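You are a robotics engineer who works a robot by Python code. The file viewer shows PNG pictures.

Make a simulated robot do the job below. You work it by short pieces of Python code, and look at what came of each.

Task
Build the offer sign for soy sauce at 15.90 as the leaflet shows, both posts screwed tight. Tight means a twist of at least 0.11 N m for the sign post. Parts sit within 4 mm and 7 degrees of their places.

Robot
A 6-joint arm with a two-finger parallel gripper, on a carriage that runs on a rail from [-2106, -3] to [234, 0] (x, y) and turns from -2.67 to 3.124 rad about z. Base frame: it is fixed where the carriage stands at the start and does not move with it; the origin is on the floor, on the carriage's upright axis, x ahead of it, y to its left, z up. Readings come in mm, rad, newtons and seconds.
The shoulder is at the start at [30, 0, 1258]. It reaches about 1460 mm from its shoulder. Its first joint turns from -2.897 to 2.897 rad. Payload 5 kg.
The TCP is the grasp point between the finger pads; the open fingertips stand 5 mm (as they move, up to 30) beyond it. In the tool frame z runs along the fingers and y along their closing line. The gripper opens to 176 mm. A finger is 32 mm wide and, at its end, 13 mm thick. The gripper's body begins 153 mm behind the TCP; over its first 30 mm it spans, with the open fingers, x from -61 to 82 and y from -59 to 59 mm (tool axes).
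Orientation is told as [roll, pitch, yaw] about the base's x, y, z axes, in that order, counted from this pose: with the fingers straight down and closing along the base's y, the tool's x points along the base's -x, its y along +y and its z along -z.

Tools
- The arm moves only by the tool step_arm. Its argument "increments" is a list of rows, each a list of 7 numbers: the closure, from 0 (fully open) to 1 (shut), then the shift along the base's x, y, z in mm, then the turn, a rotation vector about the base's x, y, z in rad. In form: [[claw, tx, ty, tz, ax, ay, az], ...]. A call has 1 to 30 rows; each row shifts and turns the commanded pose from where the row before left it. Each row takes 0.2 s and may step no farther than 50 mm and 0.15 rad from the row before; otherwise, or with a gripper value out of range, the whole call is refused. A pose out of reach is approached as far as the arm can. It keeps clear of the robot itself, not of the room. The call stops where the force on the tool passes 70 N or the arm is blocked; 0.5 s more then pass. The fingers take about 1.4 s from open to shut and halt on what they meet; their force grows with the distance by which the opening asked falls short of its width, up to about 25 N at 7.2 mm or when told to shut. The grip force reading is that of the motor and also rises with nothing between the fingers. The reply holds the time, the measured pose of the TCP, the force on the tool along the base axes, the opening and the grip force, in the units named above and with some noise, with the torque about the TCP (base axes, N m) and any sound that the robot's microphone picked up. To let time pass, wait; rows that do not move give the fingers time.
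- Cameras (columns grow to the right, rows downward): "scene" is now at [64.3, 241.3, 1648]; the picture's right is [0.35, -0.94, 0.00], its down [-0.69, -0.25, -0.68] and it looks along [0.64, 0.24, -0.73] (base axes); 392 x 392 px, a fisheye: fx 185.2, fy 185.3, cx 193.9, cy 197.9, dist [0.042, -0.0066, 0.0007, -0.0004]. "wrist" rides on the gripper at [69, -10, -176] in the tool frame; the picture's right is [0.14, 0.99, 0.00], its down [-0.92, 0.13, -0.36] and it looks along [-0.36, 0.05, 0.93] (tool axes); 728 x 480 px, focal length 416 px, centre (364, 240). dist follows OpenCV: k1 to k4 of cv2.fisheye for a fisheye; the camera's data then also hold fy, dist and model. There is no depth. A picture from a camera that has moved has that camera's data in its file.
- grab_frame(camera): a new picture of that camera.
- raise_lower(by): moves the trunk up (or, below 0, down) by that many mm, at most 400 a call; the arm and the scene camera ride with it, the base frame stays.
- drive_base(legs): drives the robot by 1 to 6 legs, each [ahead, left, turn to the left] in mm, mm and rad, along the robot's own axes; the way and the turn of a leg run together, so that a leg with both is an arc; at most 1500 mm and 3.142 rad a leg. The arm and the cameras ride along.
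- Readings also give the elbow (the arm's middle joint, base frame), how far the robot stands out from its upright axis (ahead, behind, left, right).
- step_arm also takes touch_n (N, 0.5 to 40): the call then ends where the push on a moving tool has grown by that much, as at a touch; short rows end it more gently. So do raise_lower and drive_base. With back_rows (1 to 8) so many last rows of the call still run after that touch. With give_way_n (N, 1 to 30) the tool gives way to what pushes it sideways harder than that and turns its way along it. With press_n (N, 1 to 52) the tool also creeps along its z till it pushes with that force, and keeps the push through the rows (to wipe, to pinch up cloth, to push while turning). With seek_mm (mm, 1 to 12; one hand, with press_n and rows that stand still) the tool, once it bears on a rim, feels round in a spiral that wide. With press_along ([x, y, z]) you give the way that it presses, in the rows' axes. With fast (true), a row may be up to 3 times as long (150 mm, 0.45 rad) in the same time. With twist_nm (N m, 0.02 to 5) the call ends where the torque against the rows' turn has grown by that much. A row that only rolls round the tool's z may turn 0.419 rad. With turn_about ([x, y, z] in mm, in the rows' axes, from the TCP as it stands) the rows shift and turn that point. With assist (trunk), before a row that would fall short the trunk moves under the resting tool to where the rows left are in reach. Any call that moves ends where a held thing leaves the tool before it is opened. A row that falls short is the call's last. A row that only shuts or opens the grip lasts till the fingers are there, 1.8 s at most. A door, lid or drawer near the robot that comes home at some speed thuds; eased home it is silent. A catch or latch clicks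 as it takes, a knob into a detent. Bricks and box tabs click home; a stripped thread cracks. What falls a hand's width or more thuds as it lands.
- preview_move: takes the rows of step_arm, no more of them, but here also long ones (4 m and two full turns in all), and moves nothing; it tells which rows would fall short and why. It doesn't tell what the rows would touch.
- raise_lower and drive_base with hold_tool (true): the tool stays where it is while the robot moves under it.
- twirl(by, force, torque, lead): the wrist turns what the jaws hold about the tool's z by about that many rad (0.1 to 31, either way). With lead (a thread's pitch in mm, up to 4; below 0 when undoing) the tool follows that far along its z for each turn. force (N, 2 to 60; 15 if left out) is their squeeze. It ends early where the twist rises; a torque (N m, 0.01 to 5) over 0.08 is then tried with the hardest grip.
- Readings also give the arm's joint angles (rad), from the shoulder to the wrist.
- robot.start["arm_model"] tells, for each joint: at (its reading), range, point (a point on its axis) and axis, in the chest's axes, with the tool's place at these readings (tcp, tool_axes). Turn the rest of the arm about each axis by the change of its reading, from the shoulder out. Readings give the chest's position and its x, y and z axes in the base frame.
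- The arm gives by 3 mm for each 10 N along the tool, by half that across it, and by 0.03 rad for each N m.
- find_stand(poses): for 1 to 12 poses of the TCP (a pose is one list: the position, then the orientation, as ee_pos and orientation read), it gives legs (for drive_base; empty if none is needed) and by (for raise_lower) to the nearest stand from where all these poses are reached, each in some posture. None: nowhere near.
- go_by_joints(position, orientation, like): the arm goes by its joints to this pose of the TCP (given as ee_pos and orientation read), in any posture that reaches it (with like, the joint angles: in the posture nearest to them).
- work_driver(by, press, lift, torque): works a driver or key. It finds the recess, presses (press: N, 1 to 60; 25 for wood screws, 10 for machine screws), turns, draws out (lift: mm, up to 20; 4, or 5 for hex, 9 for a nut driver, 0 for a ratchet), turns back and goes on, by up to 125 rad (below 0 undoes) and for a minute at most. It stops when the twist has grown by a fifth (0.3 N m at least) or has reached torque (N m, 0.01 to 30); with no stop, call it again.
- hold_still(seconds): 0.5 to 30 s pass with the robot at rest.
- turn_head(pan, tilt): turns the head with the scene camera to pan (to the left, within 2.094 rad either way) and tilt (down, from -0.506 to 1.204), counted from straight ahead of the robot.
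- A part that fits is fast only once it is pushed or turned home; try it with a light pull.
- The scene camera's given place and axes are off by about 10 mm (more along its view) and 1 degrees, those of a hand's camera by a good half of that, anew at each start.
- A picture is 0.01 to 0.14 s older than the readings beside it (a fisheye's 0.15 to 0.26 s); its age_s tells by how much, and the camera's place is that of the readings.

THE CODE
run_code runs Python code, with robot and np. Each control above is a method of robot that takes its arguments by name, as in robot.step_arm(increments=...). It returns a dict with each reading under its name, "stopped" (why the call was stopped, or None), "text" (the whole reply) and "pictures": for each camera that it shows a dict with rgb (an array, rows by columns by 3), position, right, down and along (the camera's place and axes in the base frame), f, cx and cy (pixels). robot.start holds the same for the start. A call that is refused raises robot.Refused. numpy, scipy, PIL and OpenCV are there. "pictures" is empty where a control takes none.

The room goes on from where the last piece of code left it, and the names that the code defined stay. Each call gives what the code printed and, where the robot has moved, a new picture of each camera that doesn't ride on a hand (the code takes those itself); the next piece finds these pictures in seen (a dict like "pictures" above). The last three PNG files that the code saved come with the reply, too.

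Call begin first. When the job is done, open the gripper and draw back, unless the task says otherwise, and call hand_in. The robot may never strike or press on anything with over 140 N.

Request:
begin()

```text
The code runs in /workdir/runs/start0.
time_s: 0.0
ee_pos: [576.5, 83.1, 1063.1]
orientation: [0.0, 0.0, 0.0]
contact_force: [-0.2, -0.1, 0.4]
torque: [0.02, 0.01, 0.01]
gripper_width: 176.1
grip_force: 0.0
joint angles: [-0.152, 0.473, 0.0, 2.286, 0.0, 0.384, 0.152]
elbow: [363.2, 50.7, 1814.8]
trunk travel left (down, up): [-225.0, 125.0]
robot x, y, heading: [0.3, -2.2, -0.003]
stands out: [638.0, 2336.0, 379.0, 247.0]
chest position: [-0.3, -0.4, 1258.0]
chest axes: [[1.0, 0.0, 0.0], [0.0, 1.0, 0.0], [0.0, 0.0, 1.0]]
head pan, tilt: [0.356, 0.822]
at 0 s; pictures: scene
```

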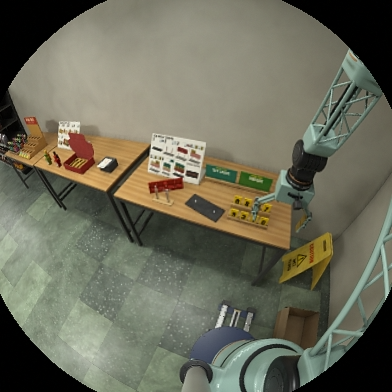

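```python
import numpy as np, cv2
from PIL import Image
print({k:(v if k!='pictures' else list(v)) for k,v in robot.start.items()})
r=robot.grab_frame(camera='wrist')
print(r['text'])
p=r['pictures']['wrist']
print({k:v for k,v in p.items() if k!='rgb'})
Image.fromarray(p['rgb']).save('w.png')
s=robot.start['pictures']['scene']
print({k:v for k,v in s.items() if k!='rgb'})
Image.fromarray(s['rgb']).crop((100,100,340,300)).resize((1200,1000),Image.BICUBIC).save('s.png')
```

```text
{'stopped': None, 'text': 'time_s: 0.0\nee_pos: [576.5, 83.1, 1063.1]\norientation: [0.0, 0.0, 0.0]\ncontact_force: [-0.2, -0.1, 0.4]\ntorque: [0.02, 0.01, 0.01]\ngripper_width: 176.1\ngrip_force: 0.0\njoint angles: [-0.152, 0.473, 0.0, 2.286, 0.0, 0.384, 0.152]\nelbow: [363.2, 50.7, 1814.8]\ntrunk travel left (down, up): [-225.0, 125.0]\nrobot x, y, heading: [0.3, -2.2, -0.003]\nstands out: [638.0, 2336.0, 379.0, 247.0]\nchest position: [-0.3, -0.4, 1258.0]\nchest axes: [[1.0, 0.0, 0.0], [0.0, 1.0, 0.0], [0.0, 0.0, 1.0]]\nhead pan, tilt: [0.356, 0.822]', 'time_s': 0.0, 'ee_pos': [576.5, 83.1, 1063.1], 'orientation': [0.0, 0.0, 0.0], 'contact_force': [-0.2, -0.1, 0.4], 'torque': [0.02, 0.01, 0.01], 'gripper_width': 176.1, 'grip_force': 0.0, 'joint angles': [-0.152, 0.473, 0.0, 2.286, 0.0, 0.384, 0.152], 'elbow': [363.2, 50.7, 1814.8], 'trunk travel left (down, up)': [-225.0, 125.0], 'robot x, y, heading': [0.3, -2.2, -0.003], 'stands out': [638.0, 2336.0, 379.0, 247.0], 'chest position': [-0.3, -0.4, 1258.0], 'chest axes': [[1.0, 0.0, 0.0], [0.0, 1.0, 0.0], [0.0, 0.0, 1.0]], 'head pan, tilt': [0.356, 0.822], 'pictures': ['scene', 'wrist'], 'arm_model': {'at': [-0.15254, 0.47264, 0.0, 2.28586, -0.00017, 0.3831, 0.15254], 'range': [[-2.86234, 2.86234], [-1.46608, 2.05949], [0.0, 0.0], [0.03491,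 2.56563], [-2.86234, 2.86234], [-2.00713, 2.00713], [-3.00197, 3.00197]], 'point': [[30.0, 0.0, -178.0], [30.0, 0.0, 0.0], [117.7, 13.5, 173.5], [361.9, 51.0, 557.9], [458.8, 65.9, 435.1], [576.9, 84.1, 138.4], [576.9, 84.1, 68.4]], 'axis': [[0.0, 0.0, -1.0], [-0.152, 0.9884, 0.0], [0.0, 0.0, 0.0], [-0.152, 0.9884, 0.0], [0.3694, 0.0568, -0.9275], [-0.1521, 0.9884, -0.0001], [-0.0001, -0.0001, -1.0]], 'slides': [False, False, False, False, False, False, False], 'tcp': [576.9, 84.1, -194.6], 'tool_axes': [[-1.0, -0.0001, 0.0001], [-0.0001, 1.0, -0.0001], [-0.0001, -0.0001, -1.0]]}}
taken
{'position': array([ 508.2,   75.1, 1238.7]), 'right': array([-0.1401,  0.9901,  0.0017]), 'down': array([0.9234, 0.13  , 0.3611]), 'along': array([ 0.3573,  0.0522, -0.9326]), 'f': 416.3, 'cx': 364.0, 'cy': 240.0, 'age_s': 0.095}
{'position': array([  64.3,  241.3, 1648. ]), 'right': array([ 0.348 , -0.9375,  0.    ]), 'down': array([-0.6867, -0.2549, -0.6808]), 'along': array([ 0.6383,  0.2369, -0.7325]), 'f': 185.2, 'cx': 193.9, 'cy': 197.9, 'fy': 185.3, 'dist': array([ 0.042 , -0.0066,  0.0007, -0.0004]), 'model': 'fisheye', 'age_s': 0.208}
at 0 s; pictures: w.png, s.png
```

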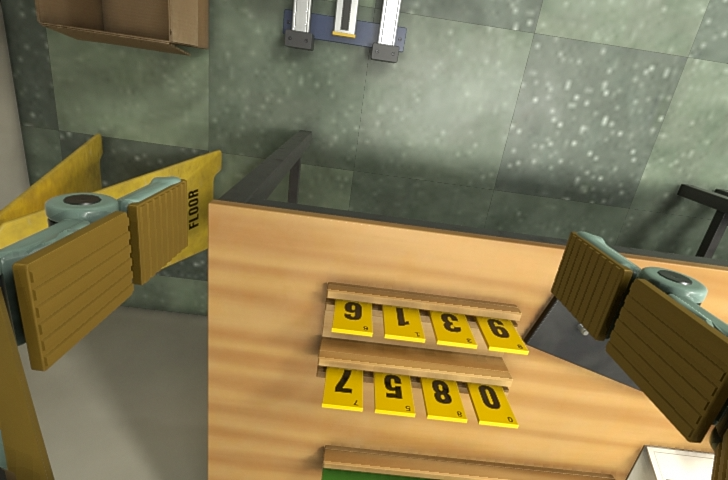

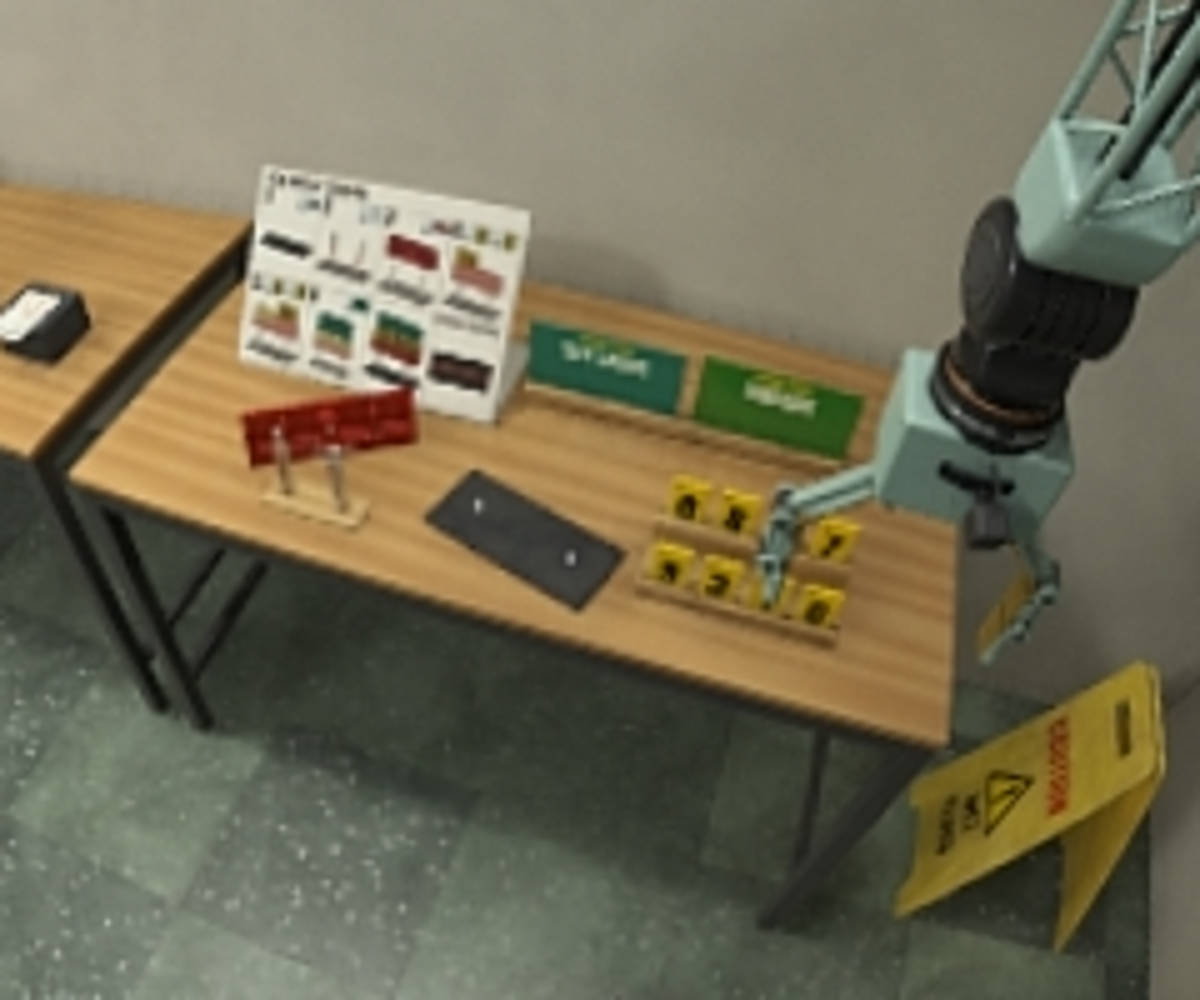

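```python
from scipy.spatial.transform import Rotation as Rot
import pickle, os
R0=np.diag([-1.,1,-1])
def o2R(o): return Rot.from_euler('xyz',o).as_matrix()@R0
def R2o(R): return Rot.from_matrix(R@R0.T).as_euler('xyz')
def ray(p,u,v):
    if p.get('model')=='fisheye':
        K=np.array([[p['f'],0,p['cx']],[0,p['fy'],p['cy']],[0,0,1]])
        x,y=cv2.fisheye.undistortPoints(np.array([[[u,v]]],float),K,np.array(p['dist']))[0,0]
    else:
        x,y=(u-p['cx'])/p['f'],(v-p['cy'])/p['f']
    d=p['right']*x+p['down']*y+p['along']
    return np.array(p['position'],float),d/np.linalg.norm(d)
def onz(p,u,v,z):
    o,d=ray(p,u,v); return o+d*(z-o[2])/d[2]
def tri(obs):
    A=np.zeros((3,3));b=np.zeros(3);rs=[]
    for p,u,v in obs:
        o,d=ray(p,u,v);M=np.eye(3)-np.outer(d,d);A+=M;b+=M@o;rs.append((o,M))
    X=np.linalg.solve(A,b)
    return X,[round(float(np.linalg.norm(M@(X-o))),2) for o,M in rs]
def proj(p,X):
    d=np.array(X,float)-p['position']
    z=d@p['along']
    return np.array([p['cx']+p['f']*(d@p['right'])/z,p['cy']+p['f']*(d@p['down'])/z])
np.set_printoptions(precision=2,suppress=True,linewidth=150)
W0=p;S0=s
X,e=tri([(W0,209,201),(S0,289.6,249)]);print(X,e)
zt=X[2]
for n,(u,v) in dict(tl=(72,475),back_l=(250,222),base1=(427,517),base2=(475,470),base3=(625,552),base4=(580,608),leafL=(242,360),leafR=(495,422),holder=(315,510),red=(330,430),soy=(605,400),other=(775,440)).items():
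    print(n,onz(S0,100+u/5,100+v/5,zt))
```

```text
[ 676.74 -113.98  729.5 ] [15.49, 15.49]
tl [ 690.48 1090.36  729.5 ]
back_l [1385.87 1190.87  729.5 ]
base1 [798.78 573.68 729.5 ]
base2 [901.79 544.02 729.5 ]
base3 [831.46 312.75 729.5 ]
base4 [726.66 343.33 729.5 ]
leafL [1003.02  977.8   729.5 ]
leafR [1003.26  550.21  729.5 ]
holder [757.68 719.09 729.5 ]
red [904.72 769.3  729.5 ]
soy [1107.56  411.34  729.5 ]
other [1115.03  150.37  729.5 ]
at 0 s; pictures: none, as the robot has not moved
```

```python
ST={'r':robot.start,'claw':0.0}
def upd(r):
    if 'ee_pos' in r: ST['r']=r
    return r
def pos(): return np.array(ST['r']['ee_pos'],float)
def ori(): return o2R(ST['r']['orientation'])
def brief(r):
    print('t',r.get('time_s'),'pos',r.get('ee_pos'),'ori',r.get('orientation'),'F',r.get('contact_force'),'T',r.get('torque'),'w',r.get('gripper_width'),'g',r.get('grip_force'),'stop',r.get('stopped'))
    for l in r['text'].split('\n'):
        if not l.startswith(('time_s','ee_pos','orientation','contact_force','torque','gripper_width','grip_force','joint angles','elbow','trunk travel','robot x','stands out','chest','head pan')): print('   >>',l)
def rows_to(P=None,R=None,claw=None,step=40,astep=0.12,P0=None,Rs=None):
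    P0=pos() if P0 is None else P0; Rs=ori() if Rs is None else Rs
    d=np.zeros(3) if P is None else np.array(P,float)-P0
    rv=np.zeros(3) if R is None else Rot.from_matrix(R@Rs.T).as_rotvec()
    n=max(1,int(np.ceil(np.linalg.norm(d)/step)),int(np.ceil(np.linalg.norm(rv)/astep)))
    c=ST['claw'] if claw is None else claw
    return [[float(c)]+list(map(float,d/n))+list(map(float,rv/n)) for i in range(n)]
def run_rows(rows,quiet=False,**kw):
    r=None
    for i in range(0,len(rows),30):
        r=upd(robot.step_arm(increments=rows[i:i+30],**kw))
        if r['stopped']: break
    ST['claw']=rows[-1][0]
    if not quiet or r['stopped']: brief(r)
    return r
def move(P=None,R=None,claw=None,step=40,astep=0.12,quiet=False,**kw):
    if R is not None and np.shape(R)==(3,): R=o2R(R)
    return run_rows(rows_to(P,R,claw,step,astep),quiet=quiet,**kw)
def rel(d,**kw): return move(pos()+np.array(d,float),**kw)
def preview(P,R):
    if np.shape(R)==(3,): R=o2R(R)
    rows=rows_to(P,R,step=100,astep=0.3)
    print(robot.preview_move(increments=rows)['text'])
PICS={}
def snap(name,rot=True,scale=1.5,save=True,wait=True):
    if wait: upd(robot.hold_still(seconds=0.5))
    r=robot.grab_frame(camera='wrist');p=r['pictures']['wrist'];p['tcp']=pos();p['R']=ori();PICS[name]=p
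    if save:
        im=Image.fromarray(p['rgb'])
        if rot: im=im.rotate(180)
        im.resize((int(728*scale),int(480*scale)),Image.BICUBIC).save(name+'.png')
    return p
preview([860,760,1030],[0,-0.65,0])
move([620,760,1080],[0,-0.3,0])
move([860,760,1030],[0,-0.65,0])
snap('leaf1',scale=2)
```

```text
every row is in reach
t 3.9 pos [620.7, 761.8, 1081.5] ori [-0.013, -0.296, 0.002] F [0.2, 0.3, -0.1] T [0.04, -0.06, 0.04] w 175.5 g 0.1 stop None
   >> joints allow a turn about the tool's z of: [1.745, -4.189]
t 5.9 pos [860.4, 758.2, 1028.2] ori [0.01, -0.648, -0.003] F [0.5, 0.7, 0.3] T [-0.05, -0.05, 0.0] w 176.1 g 0.0 stop None
   >> joints allow a turn about the tool's z of: [1.396, -4.538]
at 6 s; pictures: scene, leaf1.png
```

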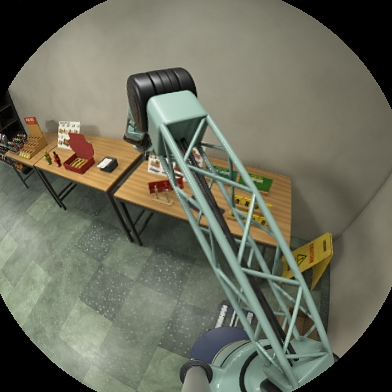

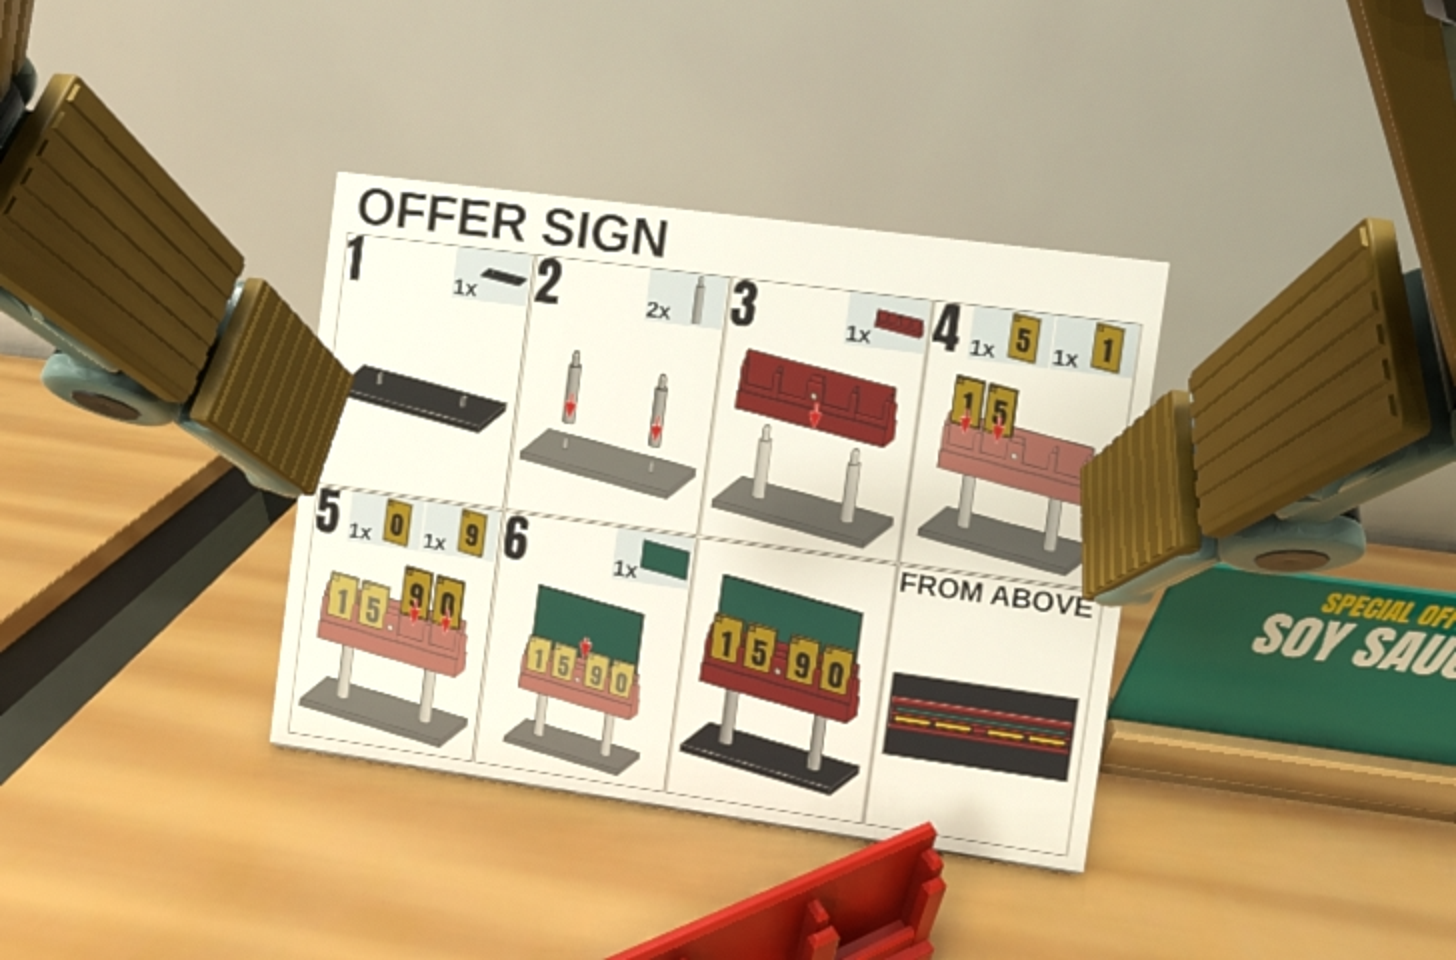

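```python
move([950,840,960],[0,-0.65,0])
snap('leaf2',scale=2)
move([950,670,960],[0,-0.65,0])
snap('leaf3',scale=2)
```

```text
t 7.9 pos [948.8, 840.5, 959.7] ori [0.0, -0.647, -0.003] F [0.5, -0.2, 0.0] T [-0.01, -0.08, -0.03] w 176.1 g 0.0 stop None
   >> joints allow a turn about the tool's z of: [1.745, -4.189]
t 9.9 pos [947.2, 669.0, 960.4] ori [0.005, -0.653, -0.001] F [0.2, -0.1, 0.6] T [0.02, 0.06, 0.0] w 176.1 g 0.0 stop None
   >> joints allow a turn about the tool's z of: [1.396, -4.538]
at 10 s; pictures: scene, leaf2.png, leaf3.png
```

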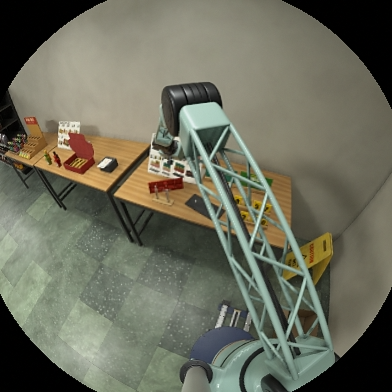

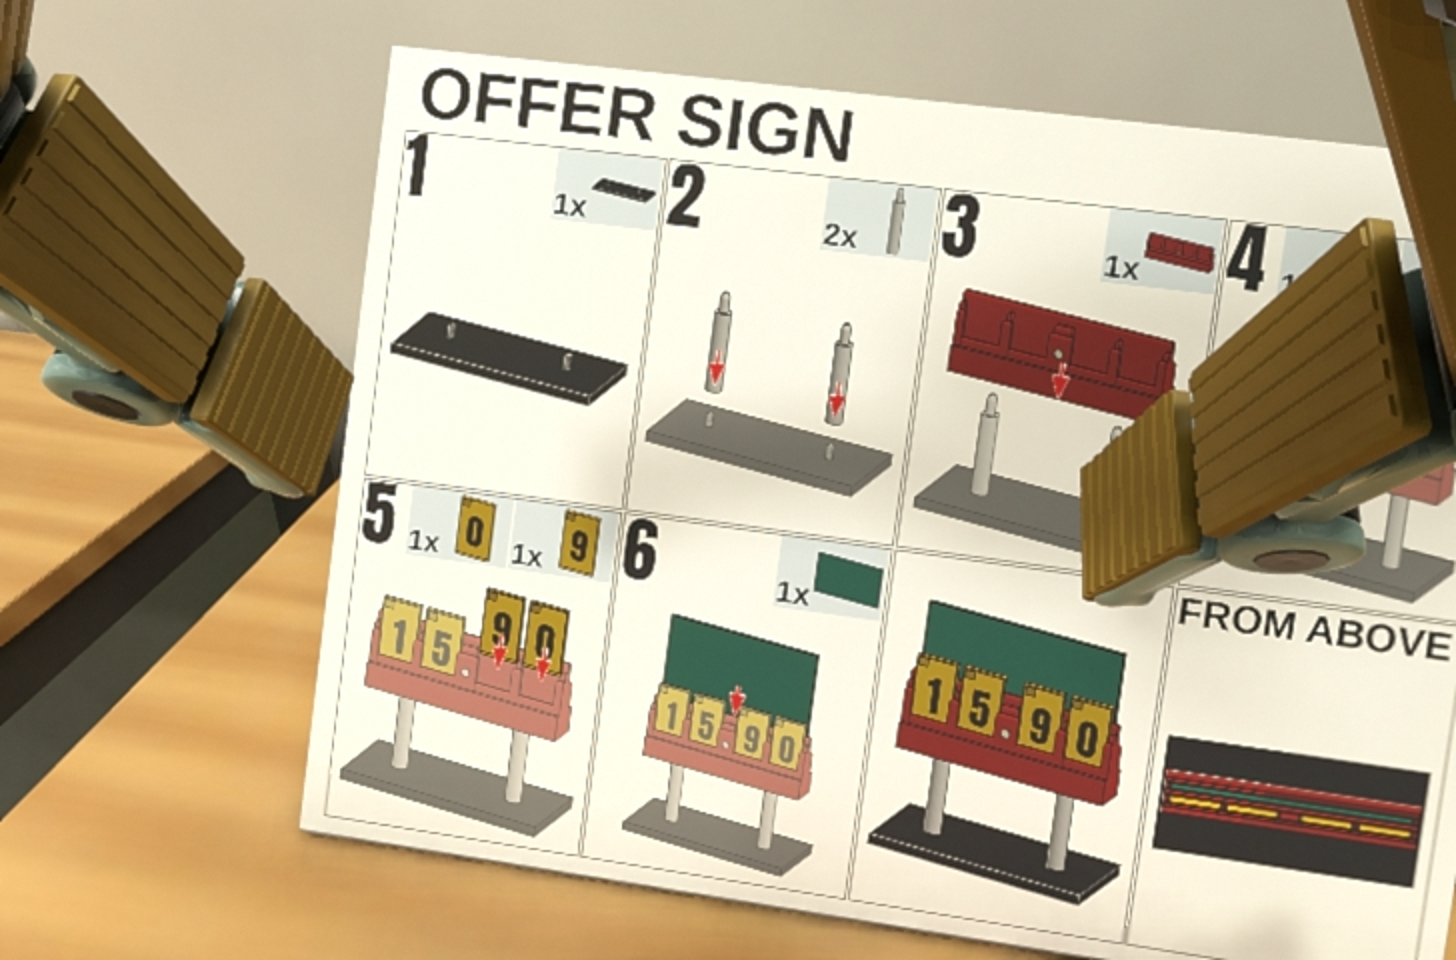

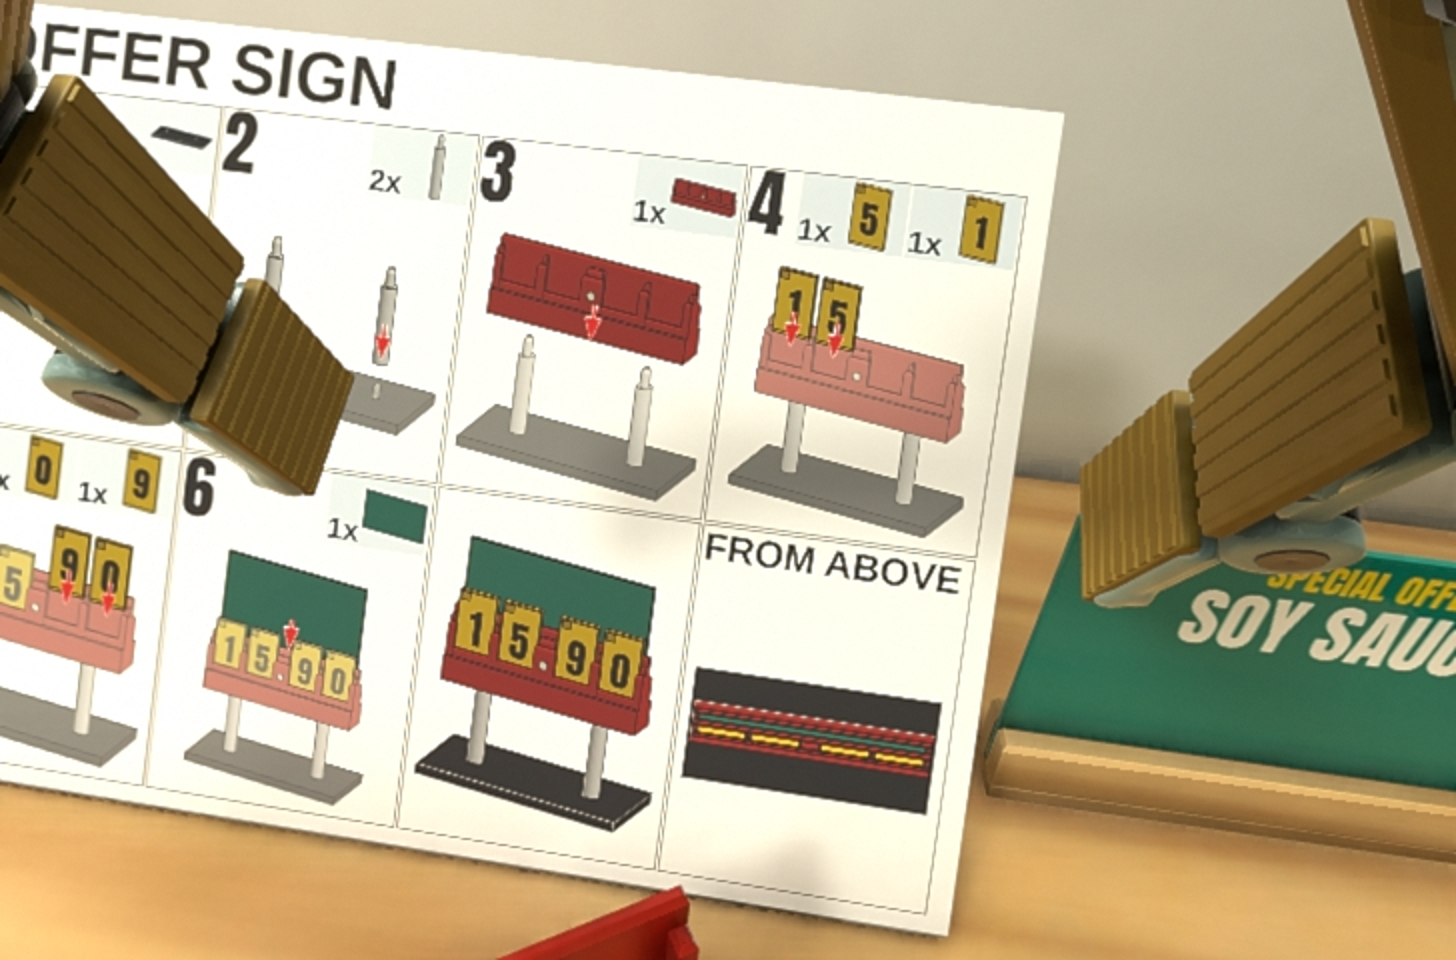

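```python
im=Image.fromarray(PICS['leaf3']['rgb']).rotate(180)
im.crop((190,240,490,440)).resize((1500,1000),Image.LANCZOS).save('z.png')
move([850,740,990],[0,-0.3,0])
move([780,740,960],[0,0,0])
snap('red1',scale=2)
move([780,450,940],[0,0,0])
snap('base1',scale=2)
```

```text
t 11.7 pos [847.8, 739.8, 991.9] ori [-0.004, -0.304, 0.008] F [0.3, -0.2, 0.1] T [-0.01, 0.0, 0.04] w 176.1 g 0.0 stop None
   >> joints allow a turn about the tool's z of: [1.92, -3.84]
t 12.8 pos [782.3, 741.3, 958.3] ori [0.0, -0.002, -0.003] F [0.3, 0.1, 0.6] T [-0.03, 0.04, -0.03] w 176.1 g 0.0 stop None
   >> joints allow a turn about the tool's z of: [2.094, -3.665]
t 15.3 pos [778.3, 449.4, 940.4] ori [0.009, -0.009, -0.002] F [0.6, -0.9, -0.4] T [0.01, 0.11, -0.01] w 175.2 g 0.0 stop None
   >> joints allow a turn about the tool's z of: [2.443, -3.491]
at 16 s; pictures: scene, z.png, red1.png, base1.png
```

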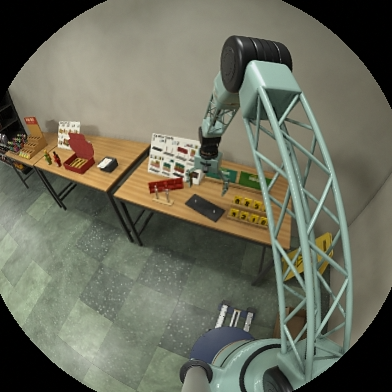

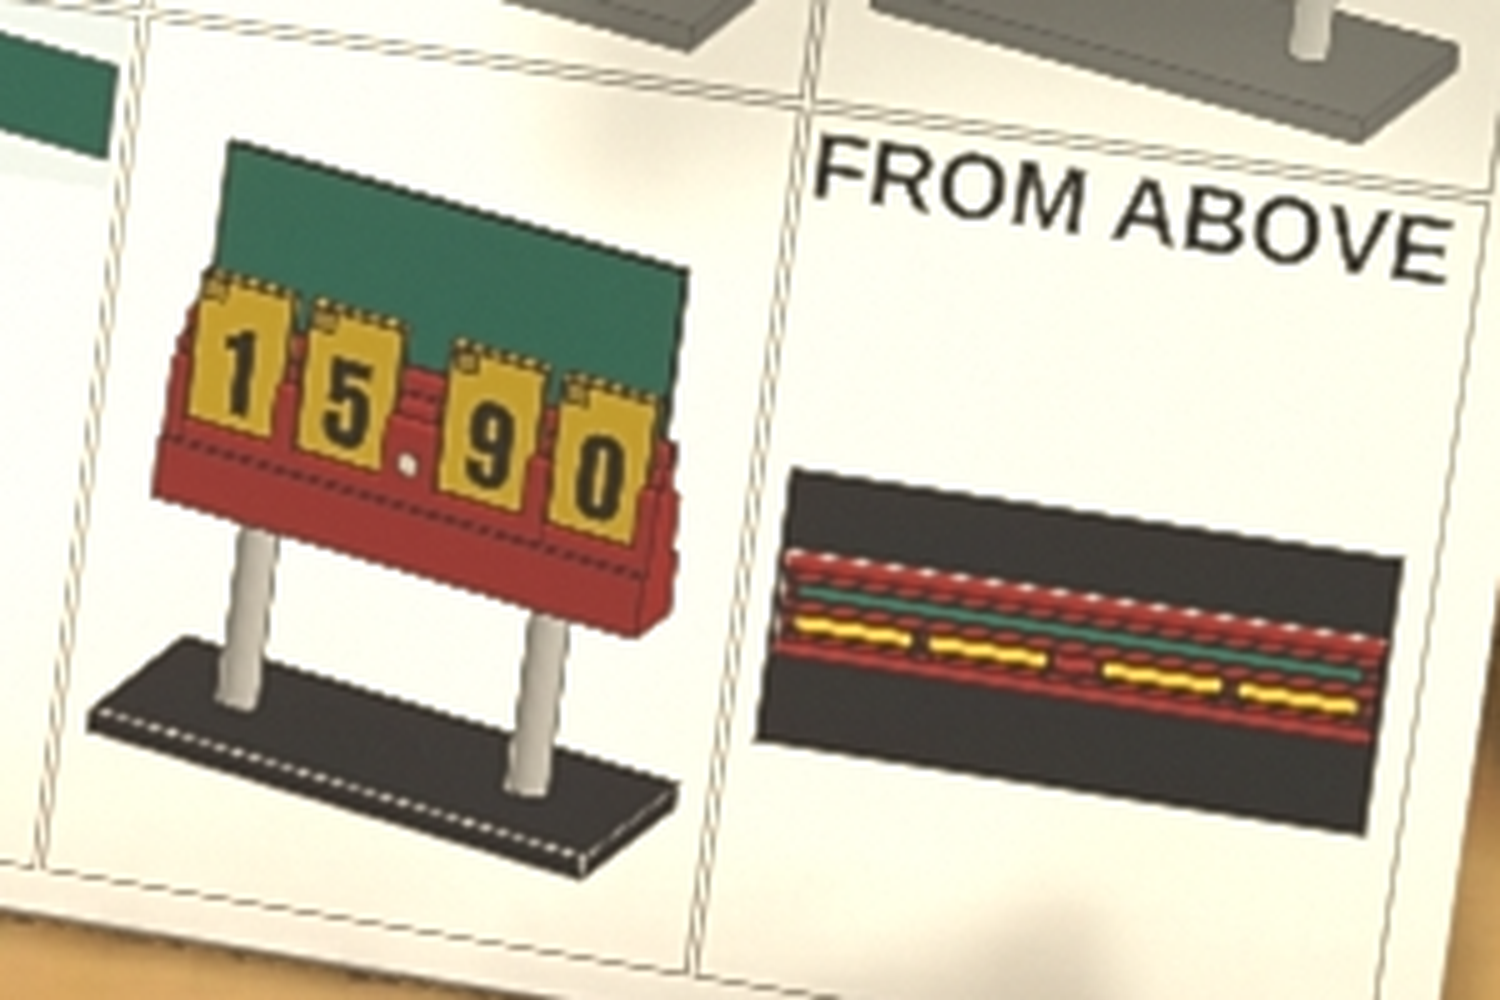

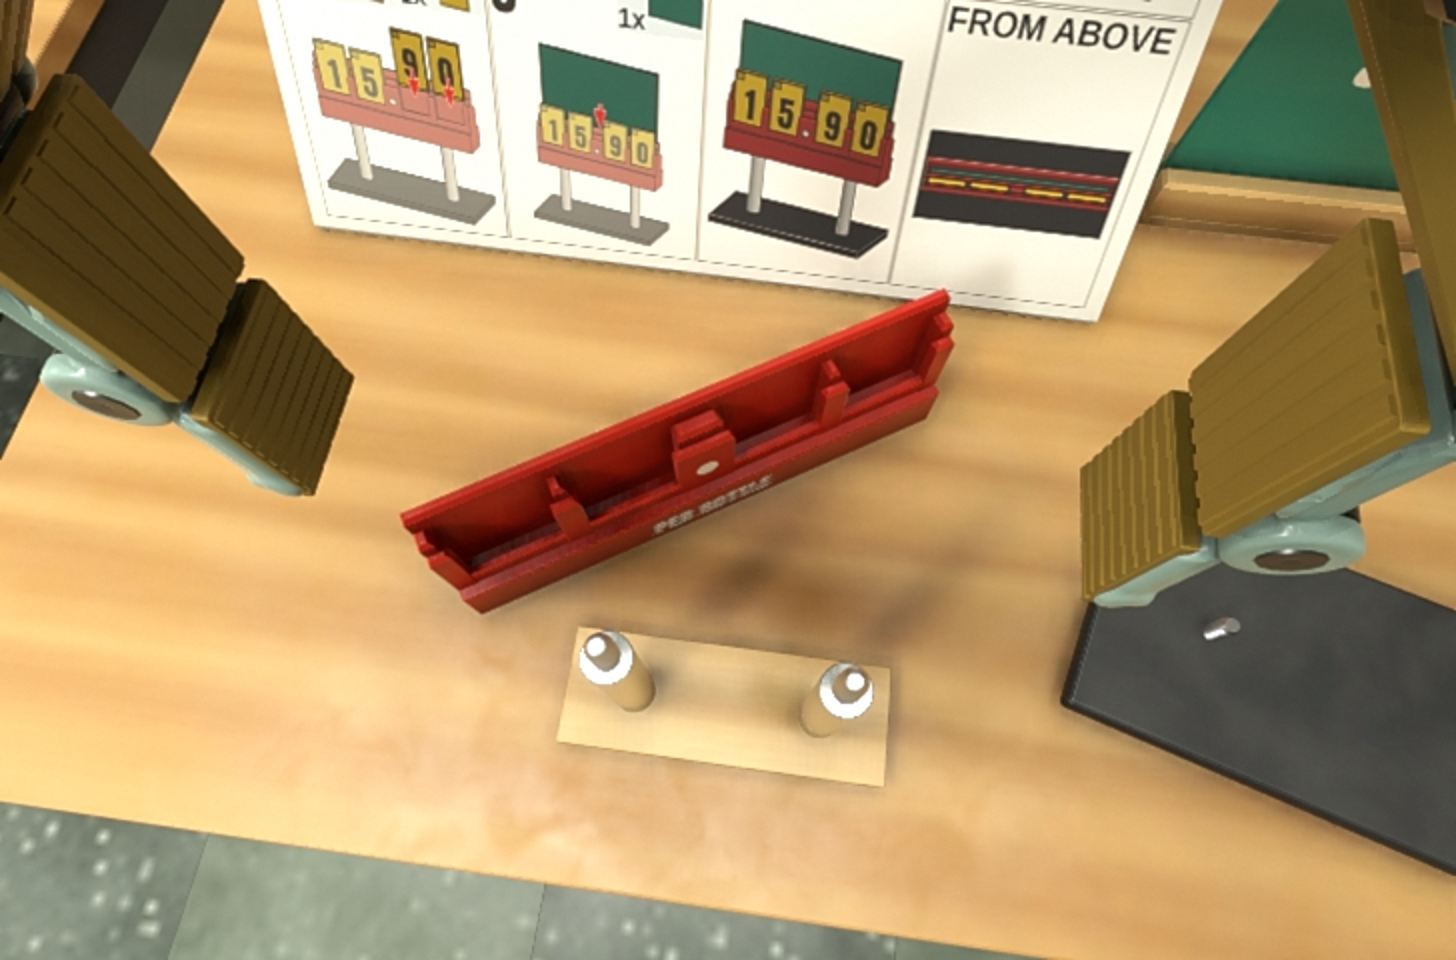

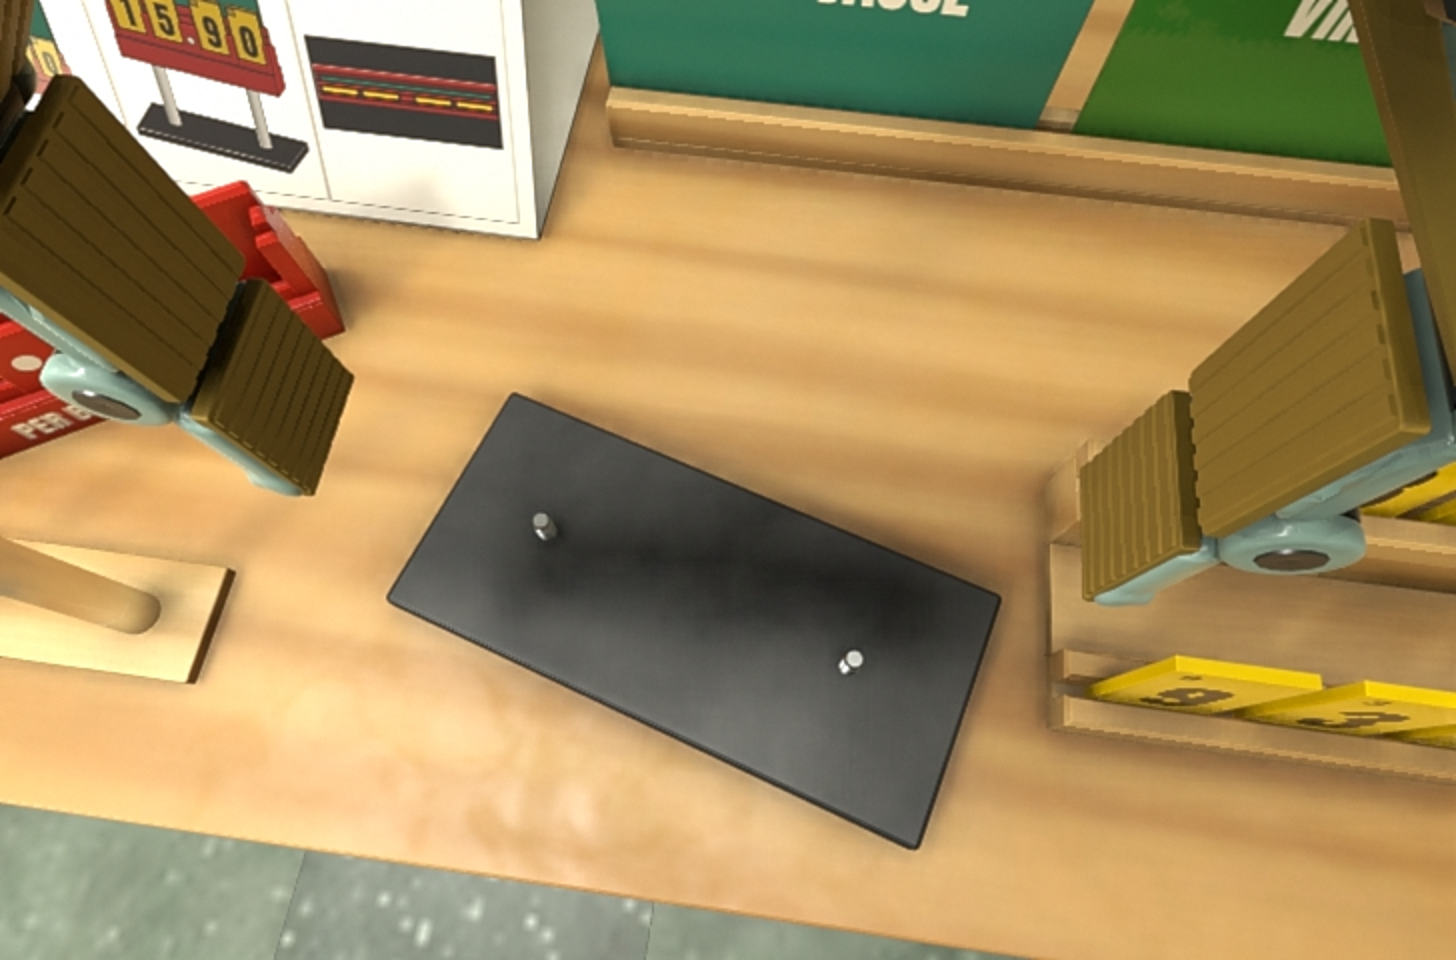

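```python
L=[]
for i in range(8):
    r=upd(robot.hold_still(seconds=0.5)); g=robot.grab_frame(camera='wrist')
    pp=g['pictures']['wrist']
    print(r['ee_pos'],r['orientation'],r['contact_force'],r['torque'],pp['position'],np.round(pp['along'],4).tolist())
print(g.keys()); print(r['text'])
```

```text
[778.4, 448.8, 940.2] [-0.002, -0.006, -0.004] [-0.3, 0.1, 0.0] [-0.02, -0.07, 0.0] [ 707.4  438.4 1115.9] [0.3642, 0.0465, -0.9301]
[778.4, 448.8, 940.2] [-0.002, -0.006, -0.004] [-0.3, 0.4, -0.7] [0.02, 0.03, 0.03] [ 707.4  438.3 1115.9] [0.3642, 0.0465, -0.9301]
[778.4, 448.8, 940.2] [-0.002, -0.006, -0.004] [0.0, -0.1, -0.1] [-0.03, 0.01, 0.01] [ 707.4  438.4 1115.9] [0.3642, 0.0465, -0.9301]
[778.4, 448.8, 940.2] [-0.002, -0.006, -0.004] [0.2, 0.2, 1.3] [-0.02, 0.01, 0.04] [ 707.4  438.3 1115.9] [0.3642, 0.0465, -0.9301]
[778.4, 448.8, 940.2] [-0.002, -0.006, -0.004] [0.2, -0.1, 0.9] [0.01, 0.02, 0.0] [ 707.4  438.3 1115.9] [0.3642, 0.0465, -0.9301]
[778.4, 448.8, 940.2] [-0.002, -0.006, -0.004] [0.3, 0.4, -0.3] [-0.02, 0.03, 0.0] [ 707.4  438.3 1115.9] [0.3642, 0.0465, -0.9301]
[778.4, 448.8, 940.2] [-0.002, -0.006, -0.004] [0.2, -0.2, 0.3] [-0.02, -0.01, -0.03] [ 707.4  438.4 1115.9] [0.3642, 0.0465, -0.9301]
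[778.4, 448.8, 940.2] [-0.002, -0.006, -0.004] [-0.3, -1.1, -0.3] [0.0, 0.03, 0.01] [ 707.4  438.3 1115.9] [0.3642, 0.0465, -0.9301]
dict_keys(['stopped', 'text', 'taken', 'pictures'])
time_s: 19.9
ee_pos: [778.4, 448.8, 940.2]
orientation: [-0.002, -0.006, -0.004]
contact_force: [-0.3, -1.1, -0.3]
mean force: [-0.31, -0.2, -0.34]
torque: [0.0, 0.03, 0.01]
gripper_width: 175.9
grip_force: 0.1
joint angles: [-0.543, 0.922, 0.0, 1.552, -0.009, 0.665, 0.552]
elbow: [498.8, 281.9, 1615.6]
trunk travel left (down, up): [-225.0, 125.0]
robot x, y, heading: [0.3, -2.2, -0.003]
stands out: [849.0, 2336.0, 569.0, 247.0]
chest position: [-0.3, -0.4, 1258.0]
chest axes: [[1.0, 0.0, 0.0], [0.0, 1.0, 0.0], [0.0, 0.0, 1.0]]
head pan, tilt: [0.356, 0.822]
at 20 s; pictures: scene
```

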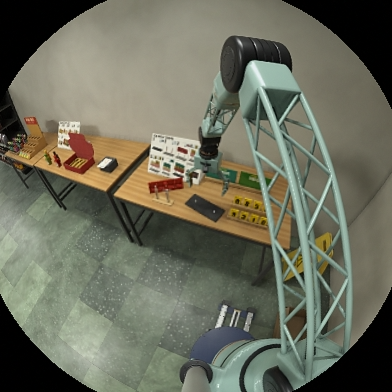

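```python
def look(name,P,o,**kw):
    move(P,o,quiet=True); upd(robot.hold_still(seconds=0.7)); p=snap(name,**kw); print(name,pos(),ST['r']['orientation']); return p
look('c0',[780,450,940],[0,0,0],save=False)
look('c1',[830,480,930],[0,0,-0.8],save=False)
look('c2',[830,520,930],[0,0,-1.57],scale=1.5)
look('c3',[800,420,930],[0,0,0.8],save=False)
look('c4',[830,420,930],[0,0,1.57],scale=1.5)
look('c5',[830,440,930],[0,0,2.4],save=False)
look('c6',[840,450,940],[0,0,3.1],scale=1.5)
```

```text
c0 [780.6 449.3 941.1] [0.003, 0.004, 0.004]
c1 [830.5 480.9 930.3] [0.001, 0.0, -0.8]
c2 [829.6 521.1 929.6] [-0.002, 0.004, -1.571]
c3 [801.9 418.  928. ] [0.001, -0.005, 0.802]
c4 [828.  420.6 932.2] [0.0, 0.004, 1.569]
c5 [829.9 440.7 930.4] [0.001, -0.007, 2.398]
c6 [842.  448.2 939.2] [-0.008, 0.004, 3.099]
at 42 s; pictures: scene, c2.png, c4.png, c6.png
```

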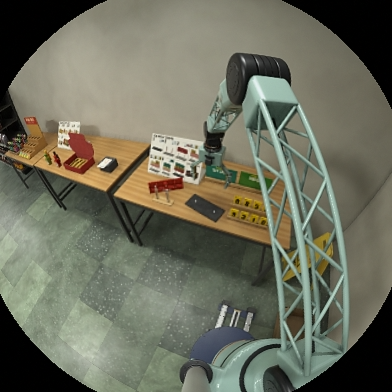

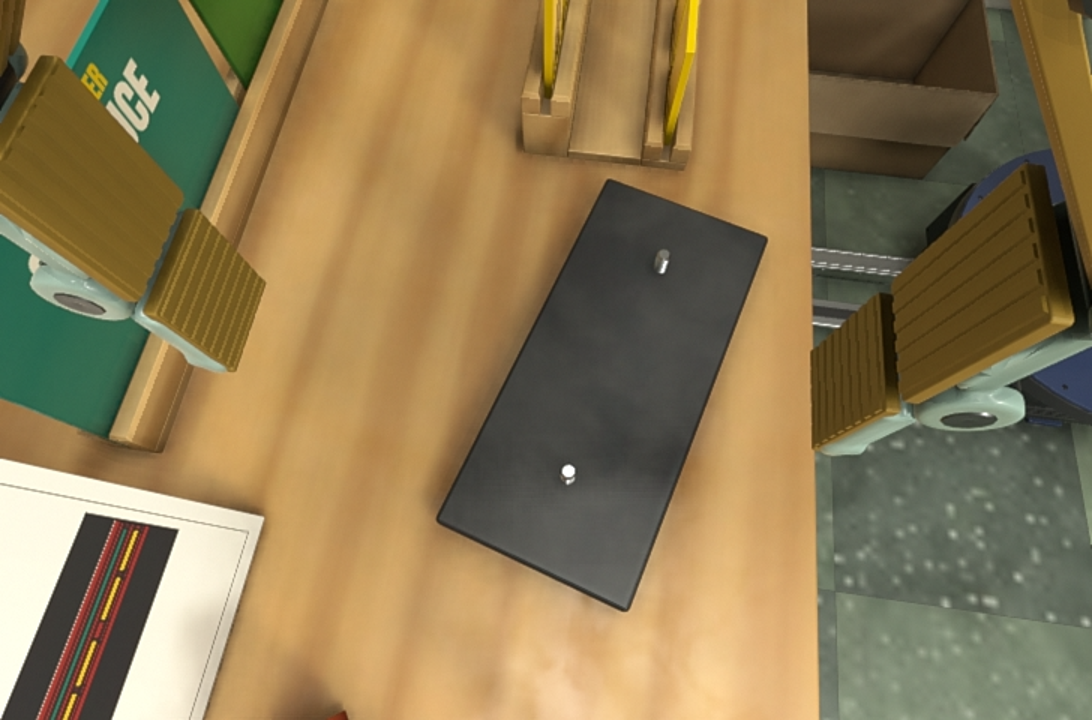

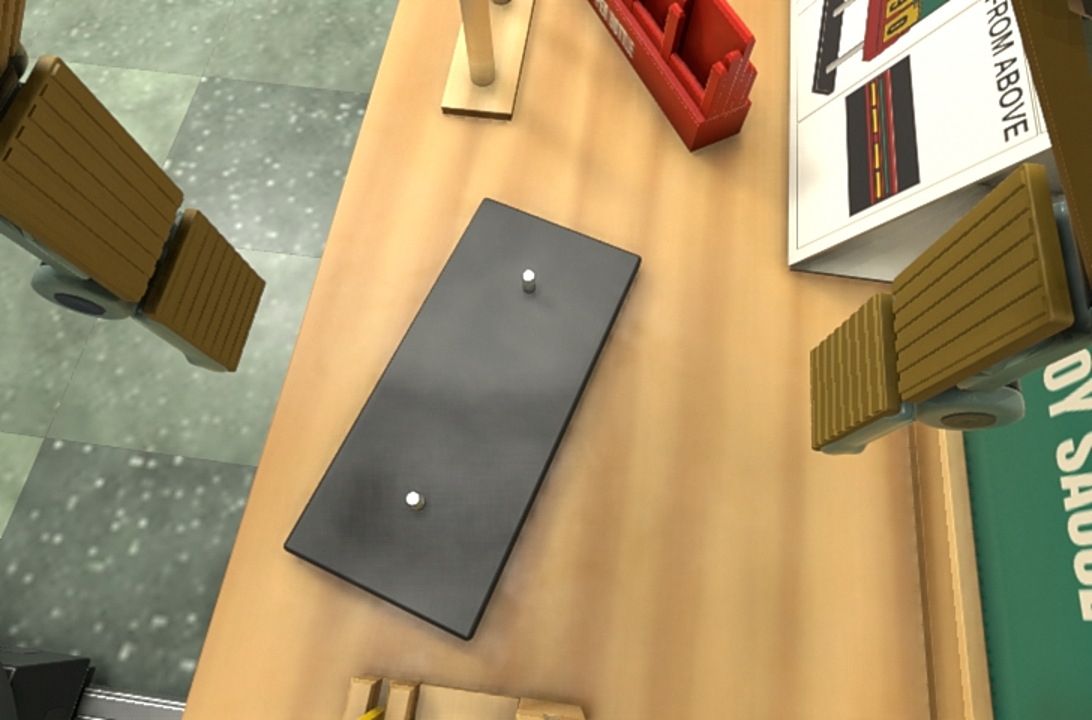

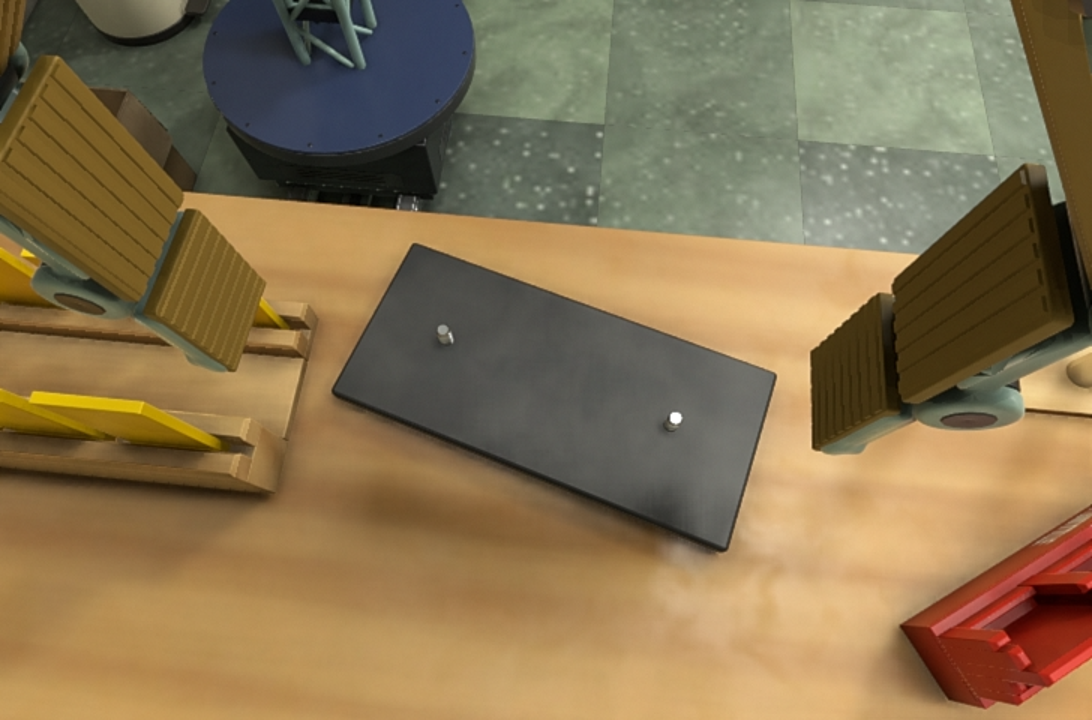

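```python
look('c7',[830,440,930],[0,0,1.57],save=False)
look('c8',[790,450,940],[0,0.35,0],save=False)
look('c9',[720,450,900],[0,-0.35,0],scale=1.5)
look('c10',[780,360,900],[0.4,0,0],save=False)
look('c11',[780,500,930],[-0.3,0,0],save=False)
look('c12',[800,450,850],[0,0,-0.35],scale=1.5)
look('c13',[780,450,1050],[0,0,0],scale=1.5)
```

```text
c7 [827.6 441.8 929.6] [0.005, -0.004, 1.572]
c8 [791.1 450.8 937.4] [-0.002, 0.353, -0.006]
c9 [721.8 450.2 901.9] [-0.001, -0.352, 0.004]
c10 [776.8 359.2 901.1] [0.396, 0.001, -0.002]
c11 [779.1 500.7 930.5] [-0.294, 0.0, 0.003]
c12 [801.3 449.9 848.8] [-0.002, -0.001, -0.354]
c13 [ 779.3  450.3 1050.1] [0.004, 0.005, -0.001]
at 67 s; pictures: scene, c9.png, c12.png, c13.png
```

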